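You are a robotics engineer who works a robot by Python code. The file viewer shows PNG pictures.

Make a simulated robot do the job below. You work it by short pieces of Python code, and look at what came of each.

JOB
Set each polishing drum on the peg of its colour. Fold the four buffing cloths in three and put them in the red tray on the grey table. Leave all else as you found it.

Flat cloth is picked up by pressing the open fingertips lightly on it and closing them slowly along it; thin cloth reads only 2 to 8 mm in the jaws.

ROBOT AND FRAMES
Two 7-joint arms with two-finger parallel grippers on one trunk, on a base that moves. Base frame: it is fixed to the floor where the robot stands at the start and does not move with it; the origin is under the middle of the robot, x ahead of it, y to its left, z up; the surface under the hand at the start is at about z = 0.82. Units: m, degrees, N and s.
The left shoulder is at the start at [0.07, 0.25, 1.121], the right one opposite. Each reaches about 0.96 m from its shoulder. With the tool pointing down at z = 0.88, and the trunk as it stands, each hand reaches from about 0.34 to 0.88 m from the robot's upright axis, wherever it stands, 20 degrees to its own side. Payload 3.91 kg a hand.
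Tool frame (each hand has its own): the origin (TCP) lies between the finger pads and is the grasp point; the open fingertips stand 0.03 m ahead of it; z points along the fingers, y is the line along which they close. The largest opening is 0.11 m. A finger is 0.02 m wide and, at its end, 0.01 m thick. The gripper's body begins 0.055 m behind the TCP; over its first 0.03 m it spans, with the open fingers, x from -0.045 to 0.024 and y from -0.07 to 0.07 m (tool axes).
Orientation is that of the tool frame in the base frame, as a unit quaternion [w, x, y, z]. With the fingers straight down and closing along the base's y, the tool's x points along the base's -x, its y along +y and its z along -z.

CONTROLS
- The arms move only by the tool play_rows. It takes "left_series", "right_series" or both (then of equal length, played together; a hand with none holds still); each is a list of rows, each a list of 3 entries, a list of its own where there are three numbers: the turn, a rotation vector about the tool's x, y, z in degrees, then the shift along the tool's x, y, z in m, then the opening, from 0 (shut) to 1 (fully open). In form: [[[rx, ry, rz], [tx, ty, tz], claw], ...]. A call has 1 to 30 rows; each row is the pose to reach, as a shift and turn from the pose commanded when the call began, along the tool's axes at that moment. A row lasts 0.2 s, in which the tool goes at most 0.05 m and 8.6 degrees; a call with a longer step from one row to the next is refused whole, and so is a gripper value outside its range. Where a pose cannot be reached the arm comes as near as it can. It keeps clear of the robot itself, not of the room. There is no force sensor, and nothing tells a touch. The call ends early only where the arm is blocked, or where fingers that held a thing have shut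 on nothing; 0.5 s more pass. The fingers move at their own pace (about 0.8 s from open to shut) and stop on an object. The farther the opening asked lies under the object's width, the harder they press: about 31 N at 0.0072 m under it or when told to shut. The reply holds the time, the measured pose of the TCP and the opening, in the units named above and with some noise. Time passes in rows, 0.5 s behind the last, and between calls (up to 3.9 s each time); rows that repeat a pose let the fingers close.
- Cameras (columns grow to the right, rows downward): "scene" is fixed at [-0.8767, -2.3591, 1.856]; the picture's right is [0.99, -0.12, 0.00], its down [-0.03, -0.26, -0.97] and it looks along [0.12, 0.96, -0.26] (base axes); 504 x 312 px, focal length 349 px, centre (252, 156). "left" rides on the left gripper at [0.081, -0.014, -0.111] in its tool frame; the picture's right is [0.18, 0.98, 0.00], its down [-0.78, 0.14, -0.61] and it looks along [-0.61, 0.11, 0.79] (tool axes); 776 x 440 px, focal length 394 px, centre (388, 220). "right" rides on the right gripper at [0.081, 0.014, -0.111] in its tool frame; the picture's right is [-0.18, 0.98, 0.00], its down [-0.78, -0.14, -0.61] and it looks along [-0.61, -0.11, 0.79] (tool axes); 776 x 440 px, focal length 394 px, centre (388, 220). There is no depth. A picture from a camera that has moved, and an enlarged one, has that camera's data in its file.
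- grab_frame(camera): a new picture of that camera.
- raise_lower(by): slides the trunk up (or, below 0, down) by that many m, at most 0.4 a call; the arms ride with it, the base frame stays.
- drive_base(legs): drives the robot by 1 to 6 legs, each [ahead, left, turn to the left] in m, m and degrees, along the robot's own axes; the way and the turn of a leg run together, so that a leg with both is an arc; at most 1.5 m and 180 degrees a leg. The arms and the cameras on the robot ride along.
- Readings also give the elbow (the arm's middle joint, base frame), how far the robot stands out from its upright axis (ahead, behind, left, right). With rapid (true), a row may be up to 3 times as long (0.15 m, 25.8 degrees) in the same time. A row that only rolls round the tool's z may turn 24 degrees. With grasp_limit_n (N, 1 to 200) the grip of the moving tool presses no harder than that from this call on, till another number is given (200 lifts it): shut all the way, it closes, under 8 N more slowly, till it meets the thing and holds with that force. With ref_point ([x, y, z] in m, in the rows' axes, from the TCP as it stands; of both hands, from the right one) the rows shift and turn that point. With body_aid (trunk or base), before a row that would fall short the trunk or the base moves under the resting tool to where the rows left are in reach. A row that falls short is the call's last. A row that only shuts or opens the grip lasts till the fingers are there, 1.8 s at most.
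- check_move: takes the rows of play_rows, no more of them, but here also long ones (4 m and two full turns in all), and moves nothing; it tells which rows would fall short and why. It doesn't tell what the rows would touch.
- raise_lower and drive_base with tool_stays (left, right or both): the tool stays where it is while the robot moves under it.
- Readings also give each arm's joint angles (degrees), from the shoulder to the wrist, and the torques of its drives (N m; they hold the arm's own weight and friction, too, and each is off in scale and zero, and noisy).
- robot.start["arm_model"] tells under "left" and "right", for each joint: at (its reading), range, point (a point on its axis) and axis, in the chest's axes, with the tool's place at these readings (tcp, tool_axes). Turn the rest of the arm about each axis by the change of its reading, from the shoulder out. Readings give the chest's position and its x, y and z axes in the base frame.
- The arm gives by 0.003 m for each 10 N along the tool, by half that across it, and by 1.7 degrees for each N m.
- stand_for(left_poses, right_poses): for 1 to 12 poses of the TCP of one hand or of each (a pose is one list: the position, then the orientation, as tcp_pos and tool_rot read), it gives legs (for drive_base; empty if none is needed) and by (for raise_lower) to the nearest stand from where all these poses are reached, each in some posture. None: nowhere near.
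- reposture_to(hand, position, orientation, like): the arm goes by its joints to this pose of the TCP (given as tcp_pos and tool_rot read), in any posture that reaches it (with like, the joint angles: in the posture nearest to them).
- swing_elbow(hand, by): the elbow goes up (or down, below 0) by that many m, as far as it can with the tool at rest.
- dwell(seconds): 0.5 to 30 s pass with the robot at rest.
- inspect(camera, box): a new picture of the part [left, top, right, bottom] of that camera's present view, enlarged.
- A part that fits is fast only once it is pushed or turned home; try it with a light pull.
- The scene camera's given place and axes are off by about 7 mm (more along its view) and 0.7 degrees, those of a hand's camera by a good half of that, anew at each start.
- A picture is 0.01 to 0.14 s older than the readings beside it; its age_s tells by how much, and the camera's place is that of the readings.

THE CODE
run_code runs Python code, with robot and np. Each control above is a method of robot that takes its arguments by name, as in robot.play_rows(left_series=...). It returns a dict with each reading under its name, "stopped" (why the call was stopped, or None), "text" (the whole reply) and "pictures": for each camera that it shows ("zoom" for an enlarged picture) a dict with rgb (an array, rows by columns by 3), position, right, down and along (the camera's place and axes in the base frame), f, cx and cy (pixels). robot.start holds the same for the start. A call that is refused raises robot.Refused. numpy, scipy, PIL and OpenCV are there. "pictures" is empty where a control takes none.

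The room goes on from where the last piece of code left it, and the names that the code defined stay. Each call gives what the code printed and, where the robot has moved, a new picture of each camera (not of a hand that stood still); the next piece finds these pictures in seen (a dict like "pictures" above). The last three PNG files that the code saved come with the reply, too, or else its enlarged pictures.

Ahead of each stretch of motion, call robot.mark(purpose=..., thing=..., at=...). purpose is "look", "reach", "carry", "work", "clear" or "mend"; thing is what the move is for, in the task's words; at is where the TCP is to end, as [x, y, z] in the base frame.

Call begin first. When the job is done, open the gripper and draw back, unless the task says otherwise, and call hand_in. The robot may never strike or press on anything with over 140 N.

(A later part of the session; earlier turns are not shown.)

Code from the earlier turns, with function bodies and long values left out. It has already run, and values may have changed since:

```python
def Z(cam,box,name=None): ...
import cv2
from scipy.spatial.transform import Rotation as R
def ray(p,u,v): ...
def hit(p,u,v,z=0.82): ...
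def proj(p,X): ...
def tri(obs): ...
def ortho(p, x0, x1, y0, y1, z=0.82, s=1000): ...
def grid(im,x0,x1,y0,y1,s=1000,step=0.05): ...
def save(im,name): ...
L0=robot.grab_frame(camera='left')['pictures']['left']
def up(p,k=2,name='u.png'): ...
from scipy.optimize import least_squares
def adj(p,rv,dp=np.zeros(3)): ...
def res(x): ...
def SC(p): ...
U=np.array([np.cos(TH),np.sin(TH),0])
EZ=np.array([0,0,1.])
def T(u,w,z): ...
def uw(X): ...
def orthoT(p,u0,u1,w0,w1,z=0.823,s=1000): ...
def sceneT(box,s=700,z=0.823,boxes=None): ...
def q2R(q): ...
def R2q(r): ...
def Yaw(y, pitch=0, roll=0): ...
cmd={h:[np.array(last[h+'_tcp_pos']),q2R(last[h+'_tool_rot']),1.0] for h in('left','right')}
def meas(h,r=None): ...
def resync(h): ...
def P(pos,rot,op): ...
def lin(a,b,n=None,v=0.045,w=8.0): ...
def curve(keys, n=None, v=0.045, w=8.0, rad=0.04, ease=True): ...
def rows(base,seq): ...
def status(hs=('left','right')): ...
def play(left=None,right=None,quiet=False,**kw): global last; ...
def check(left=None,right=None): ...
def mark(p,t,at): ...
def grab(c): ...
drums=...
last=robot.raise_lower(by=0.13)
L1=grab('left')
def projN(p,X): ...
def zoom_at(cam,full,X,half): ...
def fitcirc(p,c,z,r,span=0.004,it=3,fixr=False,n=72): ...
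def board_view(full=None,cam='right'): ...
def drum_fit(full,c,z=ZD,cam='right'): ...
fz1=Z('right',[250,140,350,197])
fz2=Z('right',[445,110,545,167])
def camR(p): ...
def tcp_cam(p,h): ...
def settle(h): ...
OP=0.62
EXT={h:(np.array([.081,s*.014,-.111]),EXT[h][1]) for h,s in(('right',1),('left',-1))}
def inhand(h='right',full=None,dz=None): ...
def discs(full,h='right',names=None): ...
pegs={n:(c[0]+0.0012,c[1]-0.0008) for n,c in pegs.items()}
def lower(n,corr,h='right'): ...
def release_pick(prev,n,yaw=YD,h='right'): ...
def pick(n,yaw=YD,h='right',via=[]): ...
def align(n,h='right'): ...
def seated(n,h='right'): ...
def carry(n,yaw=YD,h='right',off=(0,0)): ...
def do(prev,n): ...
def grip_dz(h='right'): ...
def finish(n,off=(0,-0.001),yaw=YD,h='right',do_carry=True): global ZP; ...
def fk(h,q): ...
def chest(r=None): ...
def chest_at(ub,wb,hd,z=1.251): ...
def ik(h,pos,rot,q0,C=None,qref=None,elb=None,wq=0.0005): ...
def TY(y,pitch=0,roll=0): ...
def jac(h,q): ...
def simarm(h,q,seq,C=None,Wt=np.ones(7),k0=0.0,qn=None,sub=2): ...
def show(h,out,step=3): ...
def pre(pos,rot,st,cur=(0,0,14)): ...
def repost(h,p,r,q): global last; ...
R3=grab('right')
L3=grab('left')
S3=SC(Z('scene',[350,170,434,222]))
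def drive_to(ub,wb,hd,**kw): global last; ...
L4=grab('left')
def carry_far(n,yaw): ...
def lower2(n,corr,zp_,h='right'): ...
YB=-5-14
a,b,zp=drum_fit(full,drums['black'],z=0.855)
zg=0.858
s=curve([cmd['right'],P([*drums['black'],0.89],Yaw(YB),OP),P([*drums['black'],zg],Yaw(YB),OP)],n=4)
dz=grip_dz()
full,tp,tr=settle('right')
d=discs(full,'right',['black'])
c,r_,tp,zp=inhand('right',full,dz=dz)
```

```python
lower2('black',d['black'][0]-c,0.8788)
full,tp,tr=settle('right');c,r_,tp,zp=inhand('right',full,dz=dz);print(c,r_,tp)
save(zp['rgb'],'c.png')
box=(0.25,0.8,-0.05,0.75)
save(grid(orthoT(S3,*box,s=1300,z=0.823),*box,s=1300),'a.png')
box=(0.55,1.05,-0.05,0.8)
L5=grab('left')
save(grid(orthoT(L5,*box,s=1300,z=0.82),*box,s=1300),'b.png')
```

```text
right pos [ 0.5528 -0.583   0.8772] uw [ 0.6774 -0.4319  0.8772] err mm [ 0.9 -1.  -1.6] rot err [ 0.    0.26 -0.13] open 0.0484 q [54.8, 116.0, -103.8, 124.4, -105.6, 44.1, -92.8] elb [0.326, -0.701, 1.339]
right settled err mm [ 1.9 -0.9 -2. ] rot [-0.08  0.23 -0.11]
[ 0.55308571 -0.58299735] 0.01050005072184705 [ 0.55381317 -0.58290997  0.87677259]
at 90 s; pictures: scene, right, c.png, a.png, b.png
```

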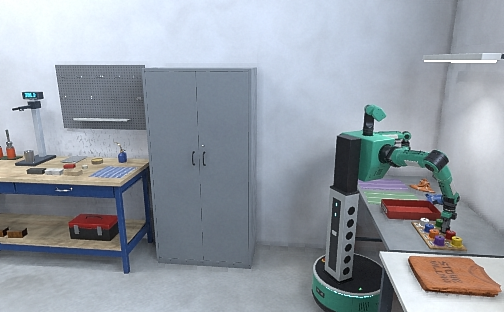

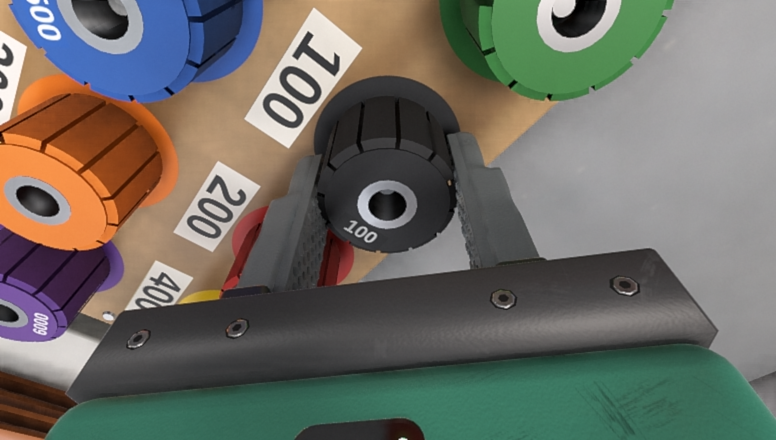

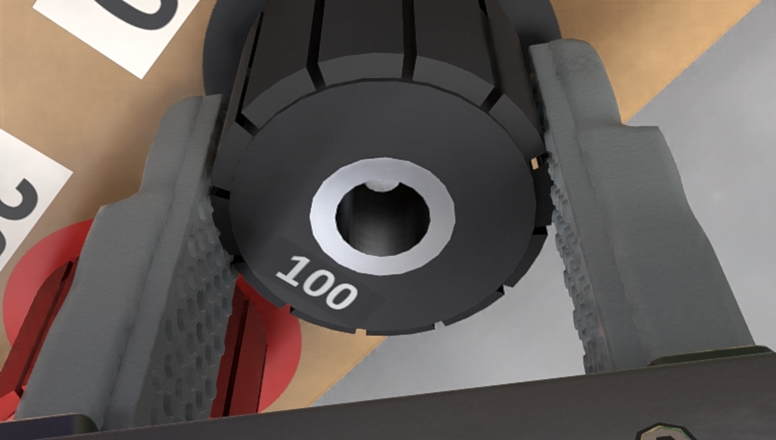

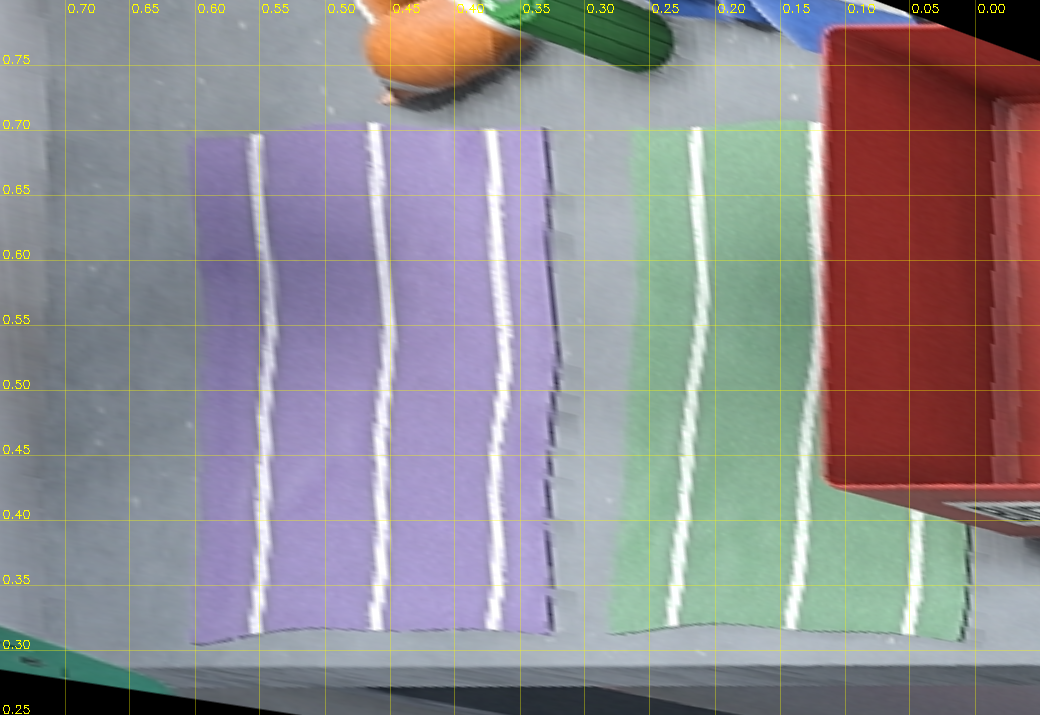

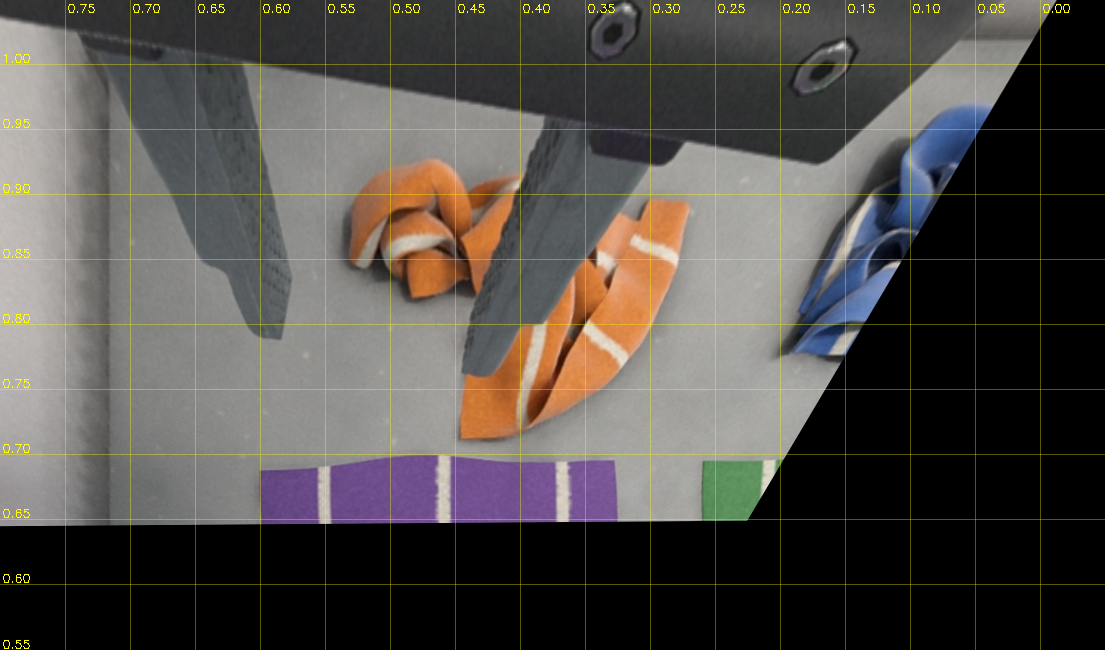

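```python
a=SC(Z('scene',[415,180,485,235]));up(a,2,'a.png')
b=SC(Z('scene',[385,125,455,175]));up(b,2,'b.png')
tp,tr=tcp_cam(grab('left'),'left')
for x_ in(0,.081,.1,.12): print(x_,proj(b,tp+tr.apply([x_,-.014,-.111]))*2)
tp,tr=tcp_cam(grab('right'),'right')
for x_ in(0,.081,.1,.12): print(x_,proj(a,tp+tr.apply([x_,.014,-.111]))*2)
```

```text
0 [308.5388913  255.22492596]
0.081 [181.07332521 247.56299919]
0.1 [151.44507433 245.78205164]
0.12 [120.3675185  243.91398668]
0 [504.12315634 326.87194711]
0.081 [345.09475289 282.42163853]
0.1 [309.00690315 272.33466021]
0.12 [271.49915449 261.85080345]
at 90 s; pictures: a.png, b.png
```

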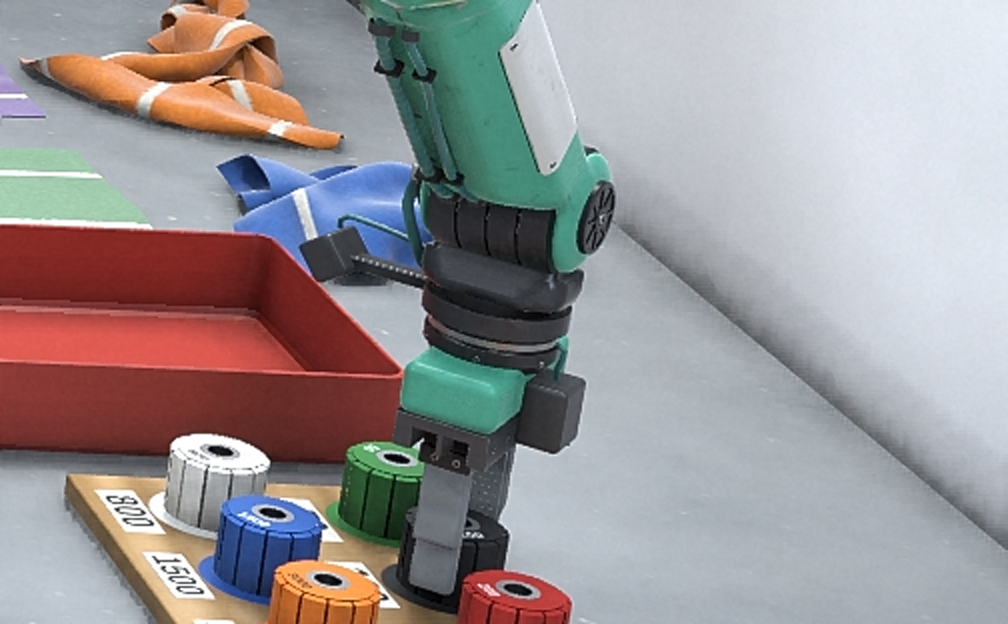

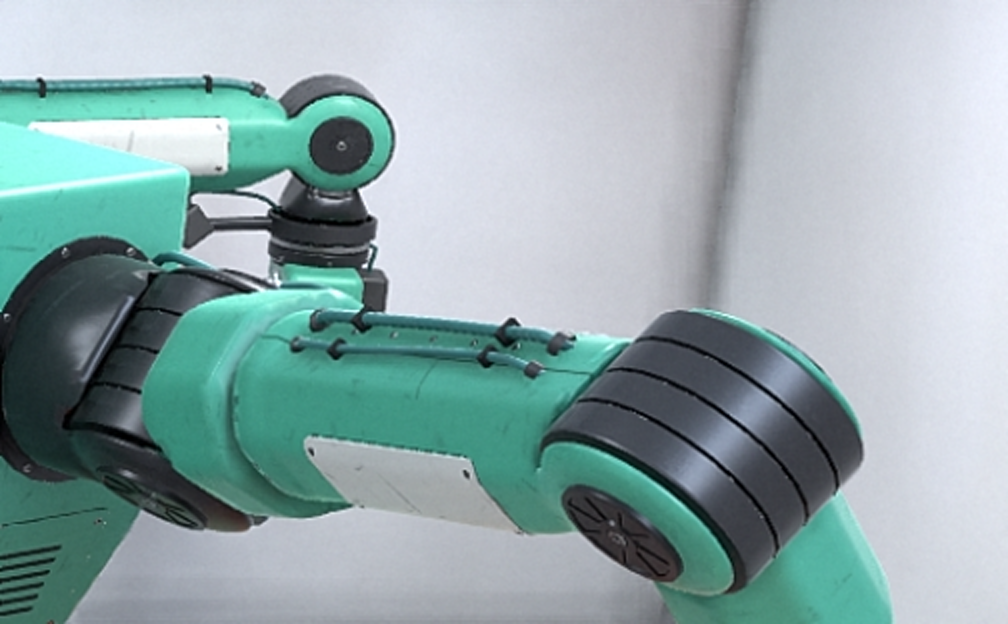

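```python
mark('clear','black polishing drum',[*cmd['right'][0][:2],0.95])
play(right=[P(cmd['right'][0],cmd['right'][1],OP)],quiet=True)
OC=0.04/0.11
gR=T(0.673,0.346,0.895);gL=T(0.666,0.578,0.895)
mark('reach','purple buffing cloth',T(0.673,0.346,0.85))
sR=curve([cmd['right'],P([*cmd['right'][0][:2],0.96],cmd['right'][1],OP),P(gR+[0,0,0.065],TY(-90),OC),P(gR,TY(-90),OC)],rad=0.04)
sL=curve([cmd['left'],P(gL+[0,0,0.03],TY(-90),OC),P(gL,TY(-90),OC)],n=len(sR))
show('right',simarm('right',last['right_joint angles'],sR),6);show('left',simarm('left',last['left_joint angles'],sL),6)
check(left=sL,right=sR)
```

```text
r 0 [  55  119 -100  126 -102   47  -95] elb [ 0.47 -0.6   1.35] err 0.0
  r 6 [  59   93  -82  140 -107   75  -41] elb [ 0.62 -0.55  1.25] err 0.0
  r 12 [  66   44  -79  121 -108   94    0] elb [ 0.77 -0.29  1.13] err 0.0
  r 18 [  71    6  -79   77 -110   94   10] elb [ 0.73 -0.03  1.13] err 0.0
  r 20 [  67    4  -81   70 -113   89    8] elb [ 0.71 -0.02  1.1 ] err 0.0
  l 0 [ 83  32 -81  73  83 -94  -5] elb [0.31 0.55 1.21] err 0.0
  l 6 [ 81  32 -82  71  82 -90 -32] elb [0.3  0.55 1.2 ] err 0.0
  l 12 [ 79  33 -84  68  81 -86 -60] elb [0.3  0.55 1.19] err 0.0
  l 18 [ 76  32 -86  63  81 -82 -88] elb [0.3  0.55 1.17] err 0.0
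  l 20 [ 74  31 -87  61  80 -79 -93] elb [0.3  0.54 1.16] err 0.0
every row is in reach
at 91 s; pictures: scene, right
```

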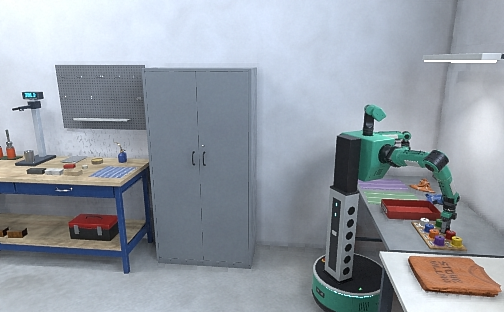

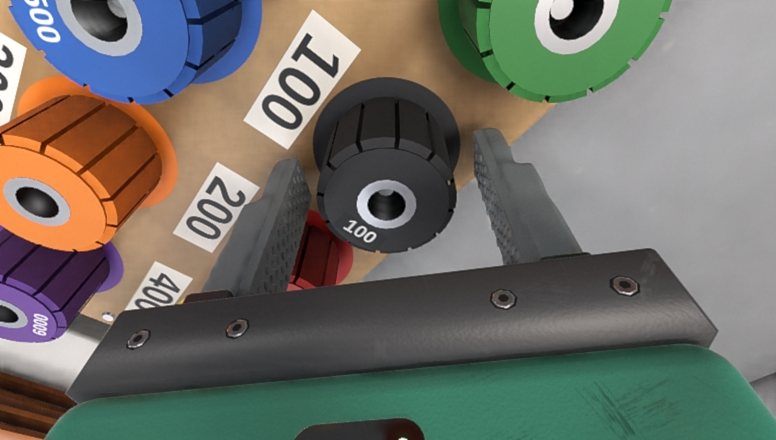

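```python
assert play(left=sL,right=sR)
def resettle(hs=('left','right')):
    out={}
    for h in hs:
        p,tp,tr=settle(h);cmd[h][0]=tp;out[h]=p
    return out
V=resettle()
def topview(p,c,half=0.08,z=0.82,s=3000,step=0.02):
    box=(c[0]-half,c[0]+half,c[1]-half,c[1]+half);return grid(orthoT(p,*box,s=s,z=z),*box,s=s,step=step)
save(np.concatenate([topview(V['left'],(0.67,0.58)),topview(V['right'],(0.67,0.34))],1),'a.png')
up(Z('scene',[405,208,469,248]),2,'b.png')
```

```text
left pos [0.7865 0.3999 0.8963] uw [0.6664 0.5783 0.8963] err mm [0.5 0.2 1.3] rot err [-0.16  0.02  0.03] open 0.04 q [73.8, 31.7, -85.2, 62.7, 79.4, -80.2, -91.7] elb [0.422, 0.4561, 1.1561]
right pos [0.7363 0.1724 0.8951] uw [0.6727 0.3454 0.8951] err mm [-0.4 -0.5  0.1] rot err [ 0.16 -0.02  0.03] open 0.0394 q [68.5, 4.4, -83.0, 72.0, -112.1, 87.9, 9.8] elb [0.6858, -0.1982, 1.1081]
left settled err mm [-0.2  0.8 -0.2] rot [-0.11 -0.09  0.11]
right settled err mm [ 0.1 -0.9 -0.3] rot [ 0.12  0.04 -0.02]
at 96 s; pictures: scene, right, left, a.png, b.png
```

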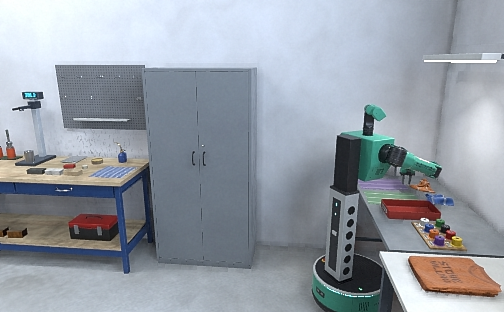

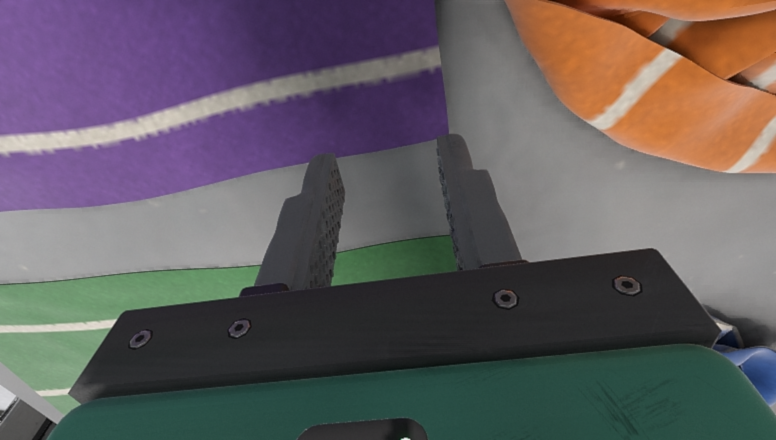

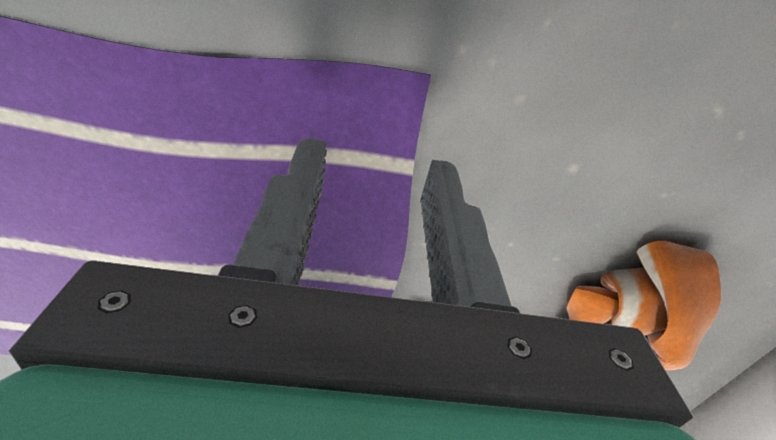

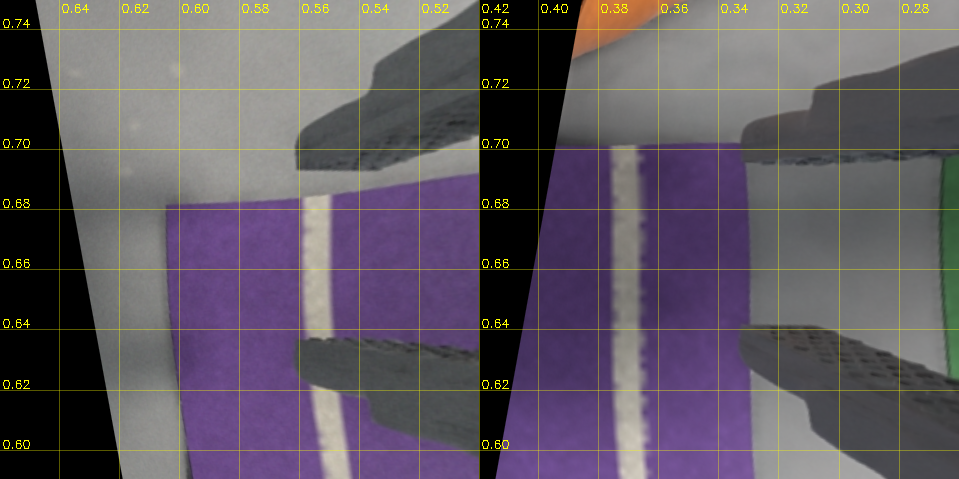

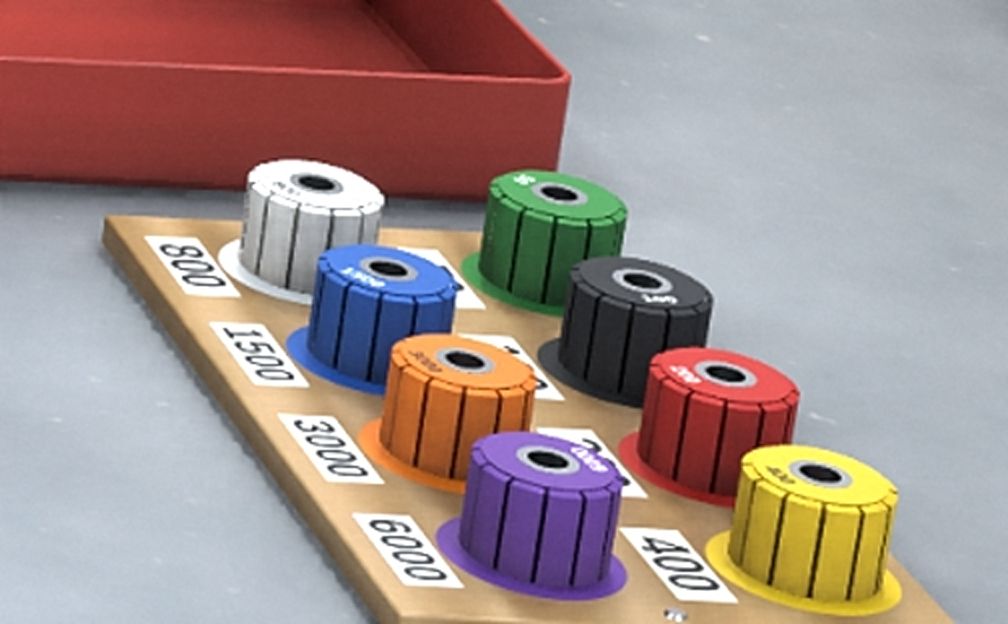

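```python
fl=Z('left',[295,115,465,211]);fr=Z('right',[300,115,470,211])
for f in(fl,fr):print(f['f'],f['cx'],f['cy'],f['rgb'].shape)
def screw(p,uv):
    g=p['rgb'].astype(float).mean(-1);x,y=uv;w=g[y-16:y+17,x-18:x+19];m=w<np.median(w)*0.62
    m=cv2.morphologyEx(m.astype(np.uint8),cv2.MORPH_CLOSE,np.ones((7,7)));ys,xs=np.nonzero(m);return (xs.min()+xs.max()+1)/2+x-18,(ys.min()+ys.max()+1)/2+y-16
print([screw(robot.start['pictures']['right'],uv) for uv in[(138,339),(238,328),(504,299),(625,286)]])
print([screw(robot.start['pictures']['left'],uv) for uv in[(115,301),(243,316),(520,347),(622,358)]])
```

```text
1798.6 424.5 480.2 (440, 776, 3)
1798.6 401.7 480.2 (440, 776, 3)
[(np.float64(139.0), np.float64(339.5)), (np.float64(238.0), np.float64(328.5)), (np.float64(504.0), np.float64(299.5)), (np.float64(625.5), np.float64(285.5))]
[(np.float64(115.5), np.float64(301.5)), (np.float64(243.5), np.float64(316.5)), (np.float64(520.0), np.float64(347.5)), (np.float64(621.0), np.float64(359.0))]
at 96 s; pictures: 255_zoom.png, 256_zoom.png
```

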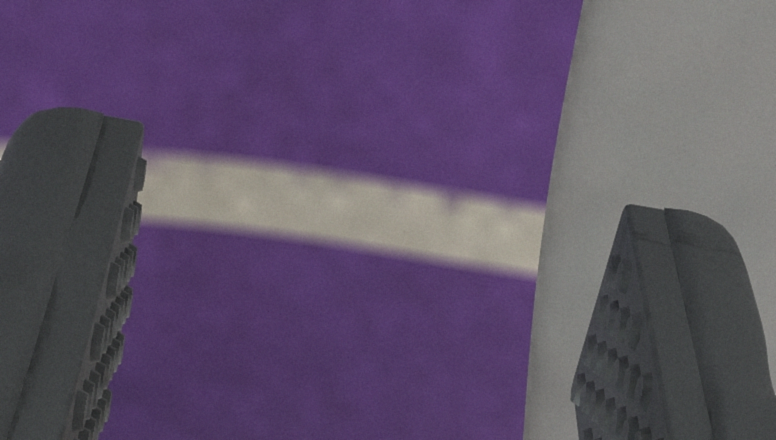

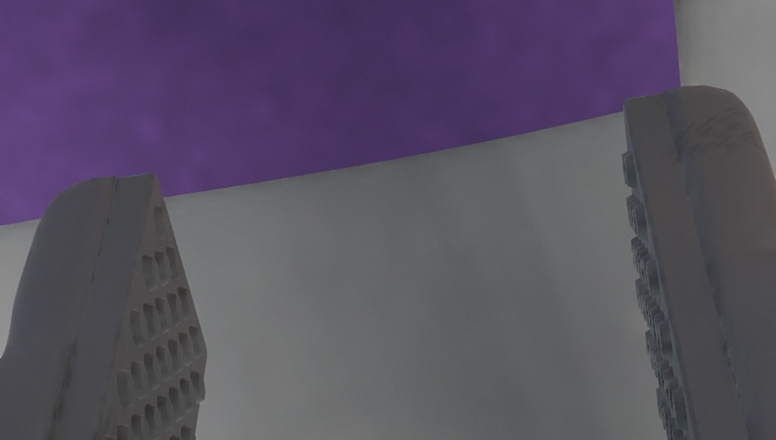

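```python
def unz(f,u,v): return np.array([388+(u-f['cx'])*394/f['f'],220+(v-f['cy'])*394/f['f']])
obsT={'right':[(0.0394,-1,unz(fr,155,173)),(0.0394,1,unz(fr,624,99)),(0.072,-1,unz(fz1,346,145)),(0.072,1,unz(fz2,257,154))],
      'left':[(0.04,-1,unz(fl,143,122)),(0.04,1,unz(fl,626,204))]}
obsF={'right':[(0.0394,-1,unz(fr,207,356))],'left':[(0.04,1,unz(fl,571,398))]}
obsS={'right':[(139,339.5),(238,328.5),(504,299.5),(625.5,285.5)],'left':[(115.5,301.5),(243.5,316.5),(520,347.5),(621.5,358.5)]}
def pj(h,x,X):
    pos=EXT[h][0]+x[:3];Rc=R.from_rotvec(x[3:6])*EXT[h][1];d=Rc.inv().apply(np.array(X)-pos);return np.array([388+394*d[0]/d[2],220+394*d[1]/d[2]])
def res2(x):
    o=[];ya,yb,sx,sz,gy,tx=x[12:]
    for h,xx in(('right',x[:6]),('left',x[6:12])):
        o+=list(xx[:3]/0.003)+list(xx[3:]/np.radians(0.3))
        for op,s,uv in obsT[h]:o+=list((pj(h,xx,[tx,s*(op/2+gy),0.03])-uv)/0.7)
        for op,s,uv in obsF[h]:o+=list((pj(h,xx,[-tx,s*(op/2+gy),0.03])-uv)/1.0)
        for y_,uv in zip((-ya,-yb,yb,ya),obsS[h]):o+=list((pj(h,xx,[sx,y_,sz])-uv)/0.8)
    o+=[(sx-0.024)/0.001,gy/0.0006,(tx-0.01)/0.0005]
    return np.array(o)
s2=least_squares(res2,np.r_[np.zeros(12),0.045,0.025,0.024,-0.06,0,0.01]);x=s2.x
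print('right',np.round(x[:3]*1e3,1),np.degrees(x[3:6]).round(2),'left',np.round(x[6:9]*1e3,1),np.degrees(x[9:12]).round(2),x[12:].round(4));print(np.round(s2.fun,1))
CAL={'right':x[:6].copy(),'left':x[6:12].copy()}
def HC(p,h):
    tp,tr=tcp_cam(p,h);return adj(p,tr.apply(CAL[h][3:]),tr.apply(CAL[h][:3]))
# cross-check on cloth corners seen from several places
print('purple far-left',[np.round(uw(hit(HC(p,'left'),*uv,z=0.821)),4) for p,uv in((V['left'],(430.5,74)),(L4,(484,58)),(L3,(672,13)),(L1,(637,250)))])
X,e=tri([(HC(p,'left'),*uv) for p,uv in((V['left'],(430.5,74)),(L4,(484,58)),(L3,(672,13)),(L1,(637,250)))]);print(uw(X),e)
X,e=tri([(HC(p,'left'),*uv) for p,uv in((L4,(156,64)),(L3,(349,125)),(L1,(482,194)),(L0,(504,262)))]);print('far-right by left',uw(X),e)
print('far-right by right',uw(hit(HC(R3,'right'),651,72,z=0.82)))
```

```text
right [0.3 0.1 0. ] [ 0.15 -0.03 -0.32] left [1.3 3.2 3.4] [-0.2   0.19 -0.34] [ 0.0456  0.025   0.0244 -0.0645  0.0009  0.0101]
[ 0.1  0.   0.   0.5 -0.1 -1.1 -0.3 -0.2 -0.7 -0.1  0.3 -0.1  0.6 -0.2
  0.4  1.   0.2  0.2 -0.1  0.2 -0.2 -0.5  0.1  0.1  0.4  1.1  1.1 -0.7
  0.6 -1.1  0.5  0.7  0.2  0.   0.3 -1.3 -0.1  0.5 -0.1 -0.3 -0.1 -0.3
 -0.   0.2  0.4  1.4  0.2]
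purple far-left [array([0.6848, 0.6082, 0.821 ]), array([0.6852, 0.6061, 0.821 ]), array([0.6851, 0.6039, 0.821 ]), array([0.6825, 0.5995, 0.821 ])]
[0.68621309 0.60687491 0.81539215] [array([ 1.1, -0.5]), array([-0.6, -0.6]), array([-0.2, -1.3]), array([-0.2,  0.7])]
far-right by left [0.69464198 0.33365774 0.81697118] [array([-0.4,  0.2]), array([0.4, 0.8]), array([-0.2,  0.2]), array([ 0.8, -0.9])]
far-right by right [0.70230518 0.32948621 0.82      ]
at 96 s; pictures: none, as the robot has not moved
```

```python
def G(h): return HC(grab(h),h)
def touch(goal,n=4,off=None):
    # goal: {hand: P}; returns how far each hand stays above its aim
    seq={}
    for h,g in goal.items():
        a=cmd[h];mid=P(g[0]+[0,0,0.012],g[1],g[2])
        seq[h]=lin(a,mid,n=max(1,n-2))+[P(g[0]+[0,0,0.004],g[1],g[2]),g]
    play(**seq,quiet=True)
    return gap(goal.keys())
def gap(hs=('left','right')):
    o={}
    for h in hs:
        tp,tr=tcp_cam(grab(h),h);o[h]=tp[2]-cmd[h][0][2];print(h,'at',np.round(uw(tp),4),'err mm',np.round(uw(tp-cmd[h][0])*1e3,1),'open',last[h+'_opening'],'tq',last[h+'_joint torques'][:4],'elb',np.round(uw(last[h+'_elbow']),2))
    return o
print(last['left_joint torques'],last['right_joint torques'])
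mark('reach','purple buffing cloth',T(0.677,0.347,0.846))
touch({'left':P(T(0.661,0.588,0.8455),TY(-90),OC),'right':P(T(0.677,0.347,0.8455),TY(-90),OC)})
```

```text
[27.43, 2.88, 8.21, 2.19, 0.1, -0.28, -0.19] [36.15, -2.22, 6.63, 3.13, -0.06, 0.0, -0.07]
left at [0.6605 0.5878 0.8477] err mm [-0.5 -0.2  2.2] open 0.04 tq [24.42, 2.12, 6.67, 1.27] elb [0.3  0.54 1.14]
right at [0.6766 0.3477 0.8477] err mm [-0.4  0.7  2.2] open 0.0394 tq [32.38, -1.98, 5.34, 2.5] elb [ 0.7  -0.02  1.09]
at 98 s; pictures: scene, right, left
```

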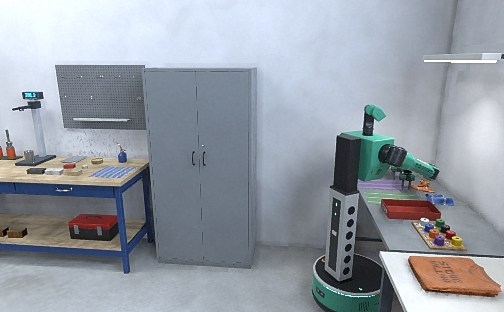

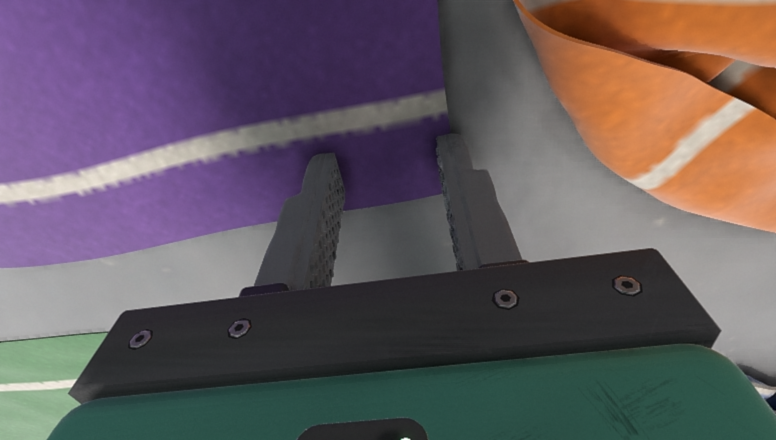

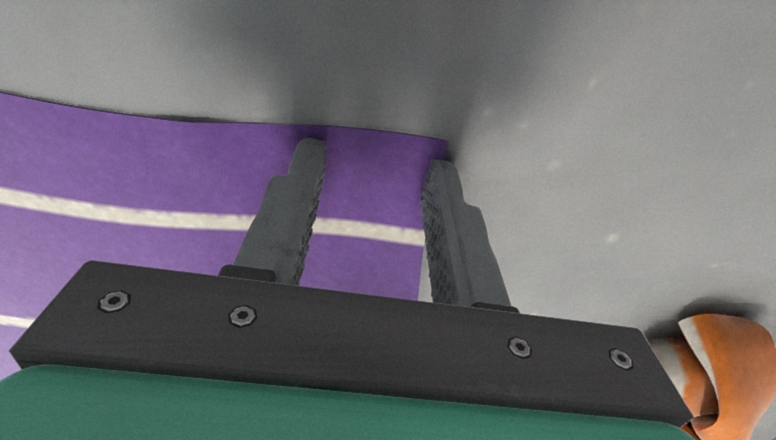

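```python
def pinch(hs=('left','right'),n=6):
    seq={h:[P(cmd[h][0],cmd[h][1],cmd[h][2]*(1-(i+1)/n)) for i in range(n)] for h in hs}
    play(**seq,quiet=True);gap(hs)
mark('work','purple buffing cloth',T(0.677,0.347,0.846))
pinch()
a=Z('left',[280,90,480,250]);b=Z('right',[290,90,490,250])
```

```text
left at [0.6616 0.5879 0.8477] err mm [ 0.6 -0.1  2.2] open 0.0023 tq [24.41, 3.39, 6.14, 1.32] elb [0.3  0.54 1.14]
right at [0.6769 0.3477 0.8479] err mm [-0.1  0.7  2.4] open 0.0023 tq [33.2, -1.33, 4.76, 2.52] elb [ 0.7  -0.02  1.09]
at 100 s; pictures: scene, right, left, 264_zoom.png, 265_zoom.png
```

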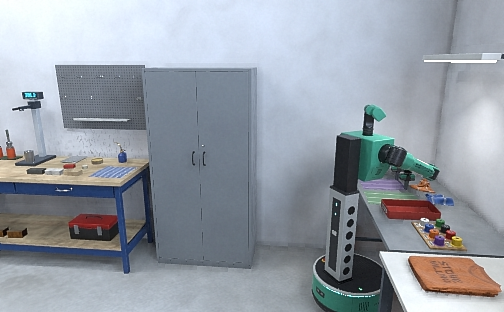

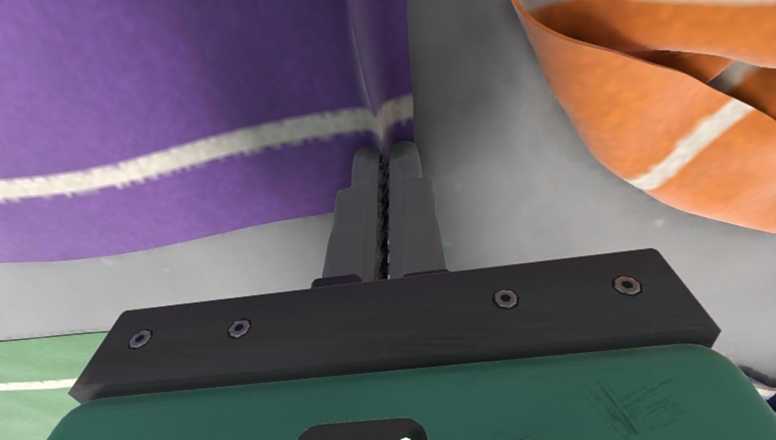

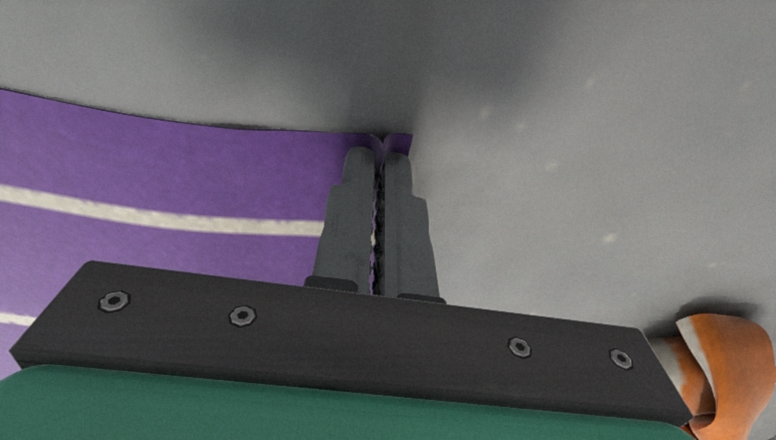

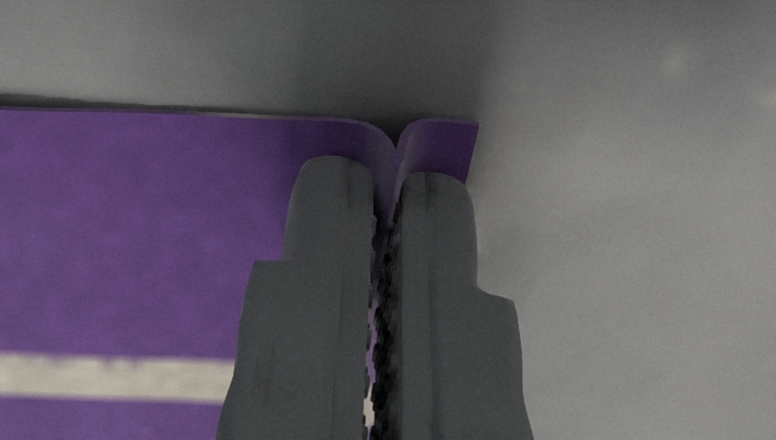

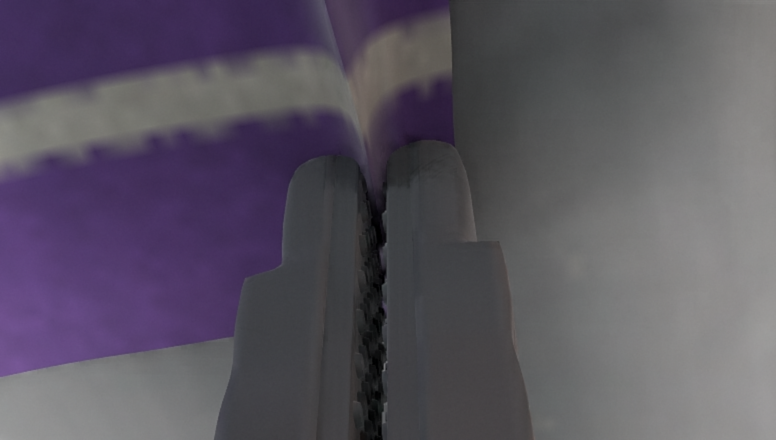

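```python
def sview(box=(0.25,0.8,-0.05,0.75),name='a.png',z=0.823,s=1300,sb=[350,170,434,222]):
    p=SC(Z('scene',sb));save(grid(orthoT(p,*box,s=s,z=z),*box,s=s),name);return p
p=sview()
def tiltR(base,axis,a): return R.from_rotvec(np.array(axis)*np.radians(a))*base
def foldpath(h,end,a=35,n=12,hfrac=0.75,zend=0.016,ztab=None):
    # fingertip path from the present pinch to 'end' (u,w); the body leans ahead by a degrees at the end
    p0,r0,o=cmd[h];tip0=p0+r0.apply([0,0,0.03]);zt=tip0[2]+0.002 if ztab is None else ztab
    e=T(end[0],end[1],zt+zend);d=e-tip0;d[2]=0;Ld=np.linalg.norm(d);dn=d/Ld;ax=np.cross(EZ,dn)
    out=[]
    for t in np.arange(1,n+1)/n:
        ts=0.5*t+0.5*(1-np.cos(np.pi*t))/2
        f=0.45*ts+0.55*(1-np.cos(np.pi*ts))/2
        tip=tip0+d*f;tip[2]=tip0[2]+(e[2]-tip0[2])*ts+np.sin(np.pi*ts)*(hfrac*Ld/2-zend/2)
        r=tiltR(r0,ax,a*np.clip((ts-0.1)/0.8,0,1));out.append(P(tip-r.apply([0,0,0.03]),r,0))
    return out
sR=foldpath('right',(0.505,0.346));sL=foldpath('left',(0.495,0.587))
show('right',simarm('right',last['right_joint angles'],sR),3);show('left',simarm('left',last['left_joint angles'],sL),3)
check(left=sL,right=sR);print(sR[-1][1].apply([0,0,1])@U,[np.round(uw(s[0]+s[1].apply([0,0,.03])),3) for s in sR])
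```

```text
r 0 [  66    3  -85   67 -114   84    7] elb [ 0.7  -0.02  1.09] err 0.0
  r 3 [  69    2  -88   78 -119   90   19] elb [ 0.7  -0.01  1.11] err 0.0
  r 6 [  71   -5  -94   85 -128   98   34] elb [0.68 0.03 1.12] err 0.0
  r 9 [  68  -13 -103   83 -135  104   43] elb [0.63 0.07 1.1 ] err 0.0
  r 11 [  66  -15 -105   81 -137  103   44] elb [0.62 0.07 1.09] err 0.0
  l 0 [ 71  31 -87  58  80 -76 -94] elb [0.3  0.54 1.14] err 0.0
  l 3 [ 71  43 -85  76  78 -71 -89] elb [0.23 0.58 1.15] err 0.0
  l 6 [ 66  59 -83  95  74 -56 -85] elb [0.11 0.59 1.16] err 0.0
  l 9 [ 57  69 -83 102  70 -36 -86] elb [0.04 0.58 1.16] err 0.0
  l 11 [ 55  70 -83 102  69 -32 -86] elb [0.03 0.58 1.16] err 0.0
every row is in reach
0.5735667425656265 [array([0.673, 0.347, 0.825]), array([0.665, 0.347, 0.838]), array([0.653, 0.347, 0.852]), array([0.636, 0.347, 0.866]), array([0.615, 0.347, 0.876]), array([0.591, 0.346, 0.881]), array([0.567, 0.346, 0.88 ]), array([0.546, 0.346, 0.873]), array([0.529, 0.346, 0.863]), array([0.517, 0.346, 0.852]), array([0.509, 0.346, 0.841]), array([0.505, 0.346, 0.834])]
at 100 s; pictures: scene, a.png
```

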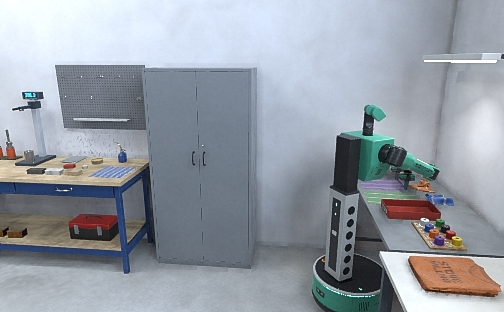

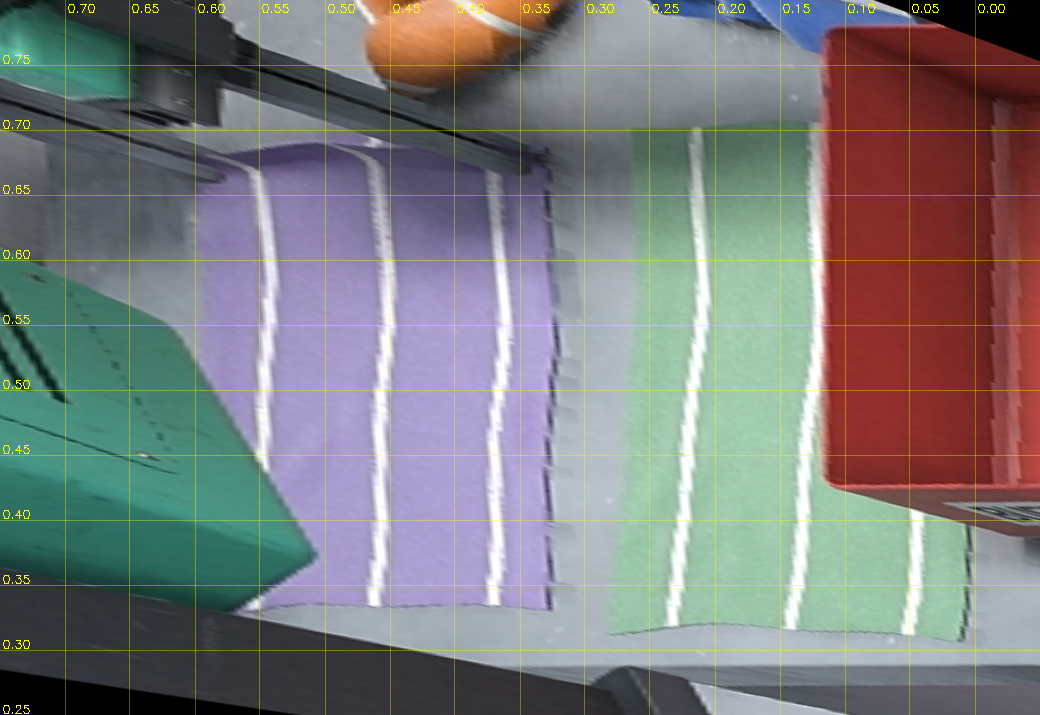

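```python
sR=foldpath('right',(0.509,0.346));sL=foldpath('left',(0.493,0.587))
mark('work','purple buffing cloth',sR[-1][0])
assert play(left=sL,right=sR)
p=SC(Z('scene',[360,165,430,208]));up(p,2,'a.png')
```

```text
left pos [0.6042 0.4544 0.8595] uw [0.4763 0.5871 0.8595] err mm [0.6 0.  1.4] rot err [-0.26  0.33 -0.06] open 0.0023 q [55.0, 70.4, -83.0, 102.8, 69.5, -32.6, -86.1] elb [0.1651, 0.554, 1.1659]
right pos [0.5607 0.2179 0.859 ] uw [0.4913 0.3471 0.859 ] err mm [-0.2  1.3  0.9] rot err [-0.05 -0.11 -0.06] open 0.0023 q [68.8, -15.5, -107.0, 81.3, -133.8, 101.9, 45.7] elb [0.6221, -0.076, 1.108]
at 103 s; pictures: scene, right, left, a.png
```

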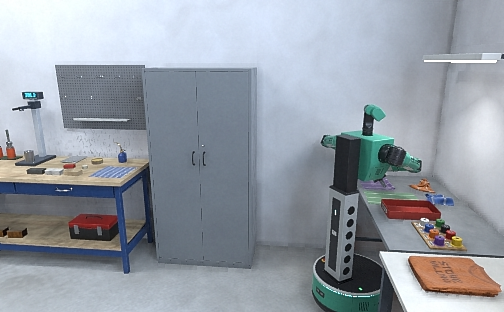

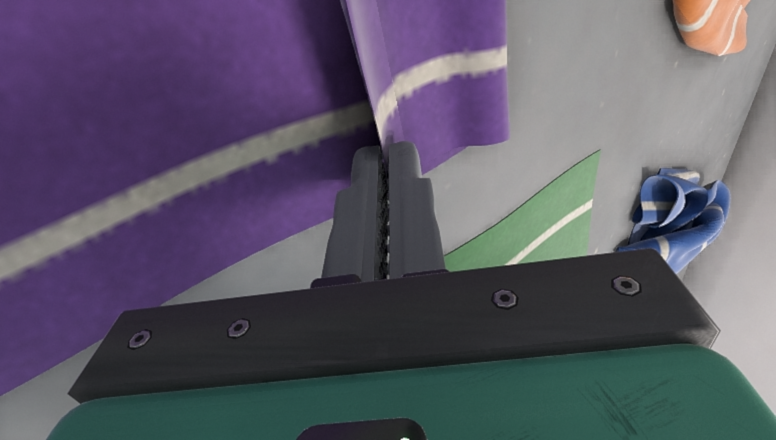

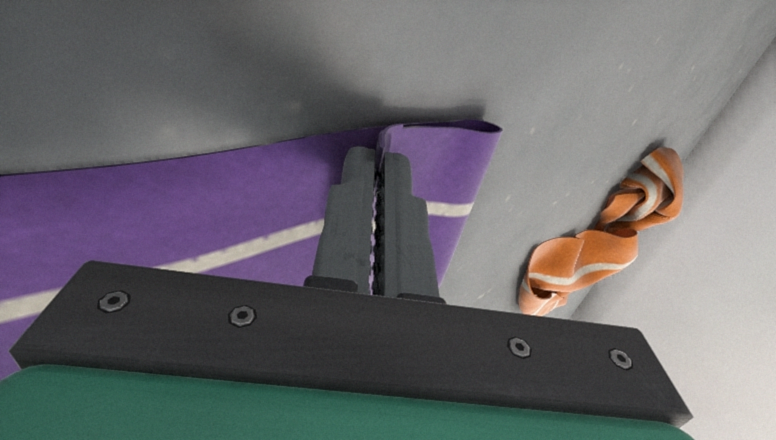

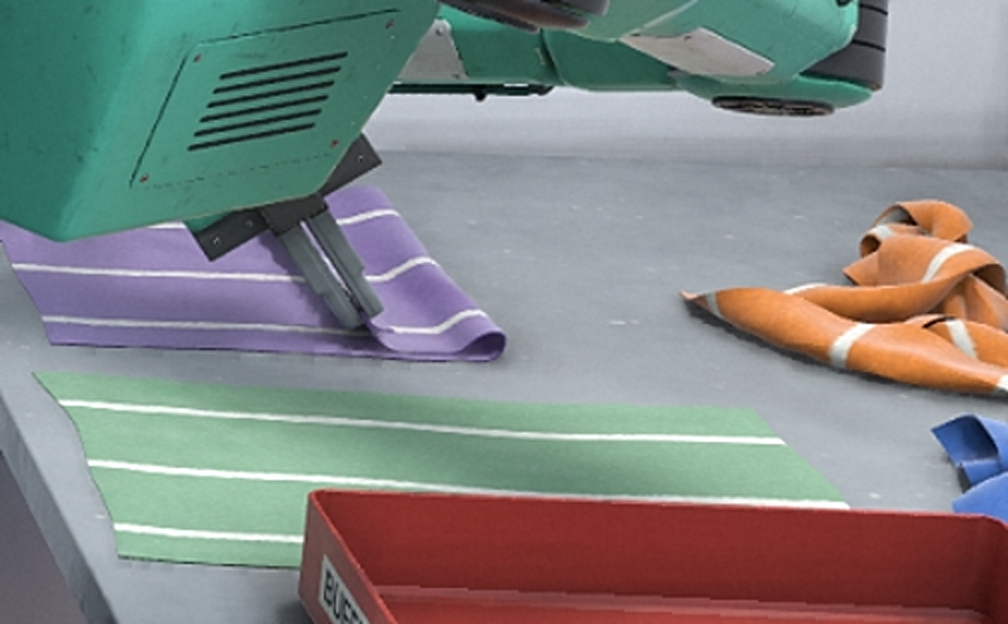

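```python
def letgo(h,nxt,op=0.022/0.11,out=0.045):
    p,r,o=cmd[h];zt=r.apply([0,0,1]);hz=zt.copy();hz[2]=0;hz=hz/(np.linalg.norm(hz)+1e-9)
    a=P(p+[0,0,0.001],r,op*0.6);b=P(p-hz*0.008+[0,0,0.004],r,op)
    c=P(p-hz*out+[0,0,0.03],r,op)
    return a,b,[b,c]+nxt
def both(keysL,keysR,**kw):
    n=max(len(curve(keysL,**kw)),len(curve(keysR,**kw)));kw.pop('n',None)
    return curve(keysL,n=n,**kw),curve(keysR,n=n,**kw)
aL,bL,kL=letgo('left',[P(T(0.345,0.586,0.90),TY(-90),OC)]);aR,bR,kR=letgo('right',[P(T(0.358,0.345,0.90),TY(-90),OC)])
sL,sR=both(kL,kR,v=0.03,rad=0.03);sL=[aL,bL]+sL;sR=[aR,bR]+sR
show('right',simarm('right',last['right_joint angles'],sR),3);show('left',simarm('left',last['left_joint angles'],sL),3)
check(left=sL,right=sR)
```

```text
r 0 [  69  -15 -107   82 -134  101   45] elb [0.62 0.08 1.11] err 0.0
  r 3 [  69  -18 -104   84 -131  105   48] elb [0.61 0.09 1.11] err 0.0
  r 6 [  64  -16  -94   87 -123   99   46] elb [0.61 0.08 1.08] err 0.0
  r 8 [  60  -15  -90   87 -119   96   44] elb [0.6  0.07 1.06] err 0.0
  l 0 [ 55  70 -83 103  69 -33 -85] elb [0.03 0.58 1.16] err 0.0
  l 3 [ 56  77 -83 109  72 -35 -87] elb [-0.01  0.58  1.19] err 0.0
  l 6 [ 61  78 -83 111  76 -61 -88] elb [-0.02  0.58  1.2 ] err 0.0
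  l 8 [ 63  77 -84 111  77 -73 -88] elb [-0.01  0.58  1.2 ] err 0.0
every row is in reach
at 103 s; pictures: scene
```

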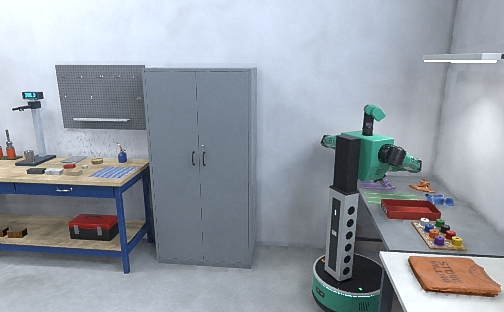

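```python
mark('clear','purple buffing cloth',sR[-1][0])
assert play(left=sL,right=sR)
V=resettle();V={h:HC(V[h],h) for h in V}
p=SC(Z('scene',[360,165,430,208]));up(p,2,'b.png')
box=(0.25,0.7,0.2,0.7)
save(np.concatenate([grid(orthoT(V[h],*box,s=1400,z=0.818),*box,s=1400) for h in('left','right')],1),'a.png')
```

```text
left pos [0.4781 0.4833 0.9013] uw [0.347  0.5846 0.9013] err mm [ 1.6 -1.8  1.3] rot err [0.02 0.16 0.03] open 0.0385 q [61.5, 77.3, -82.1, 110.9, 76.5, -73.7, -87.9] elb [0.131, 0.5591, 1.202]
right pos [0.4308 0.2484 0.9009] uw [0.3579 0.3452 0.9009] err mm [-0.   0.3  0.9] rot err [ 0.09  0.07 -0.13] open 0.0385 q [60.8, -15.5, -90.6, 87.4, -118.8, 95.5, 44.8] elb [0.6021, -0.082, 1.0661]
left settled err mm [ 0.9 -1.4 -0.1] rot [ 0.02 -0.05  0.02]
right settled err mm [ 0.3 -0.2  0.5] rot [ 0.2   0.07 -0.13]
at 106 s; pictures: scene, right, left, b.png, a.png
```

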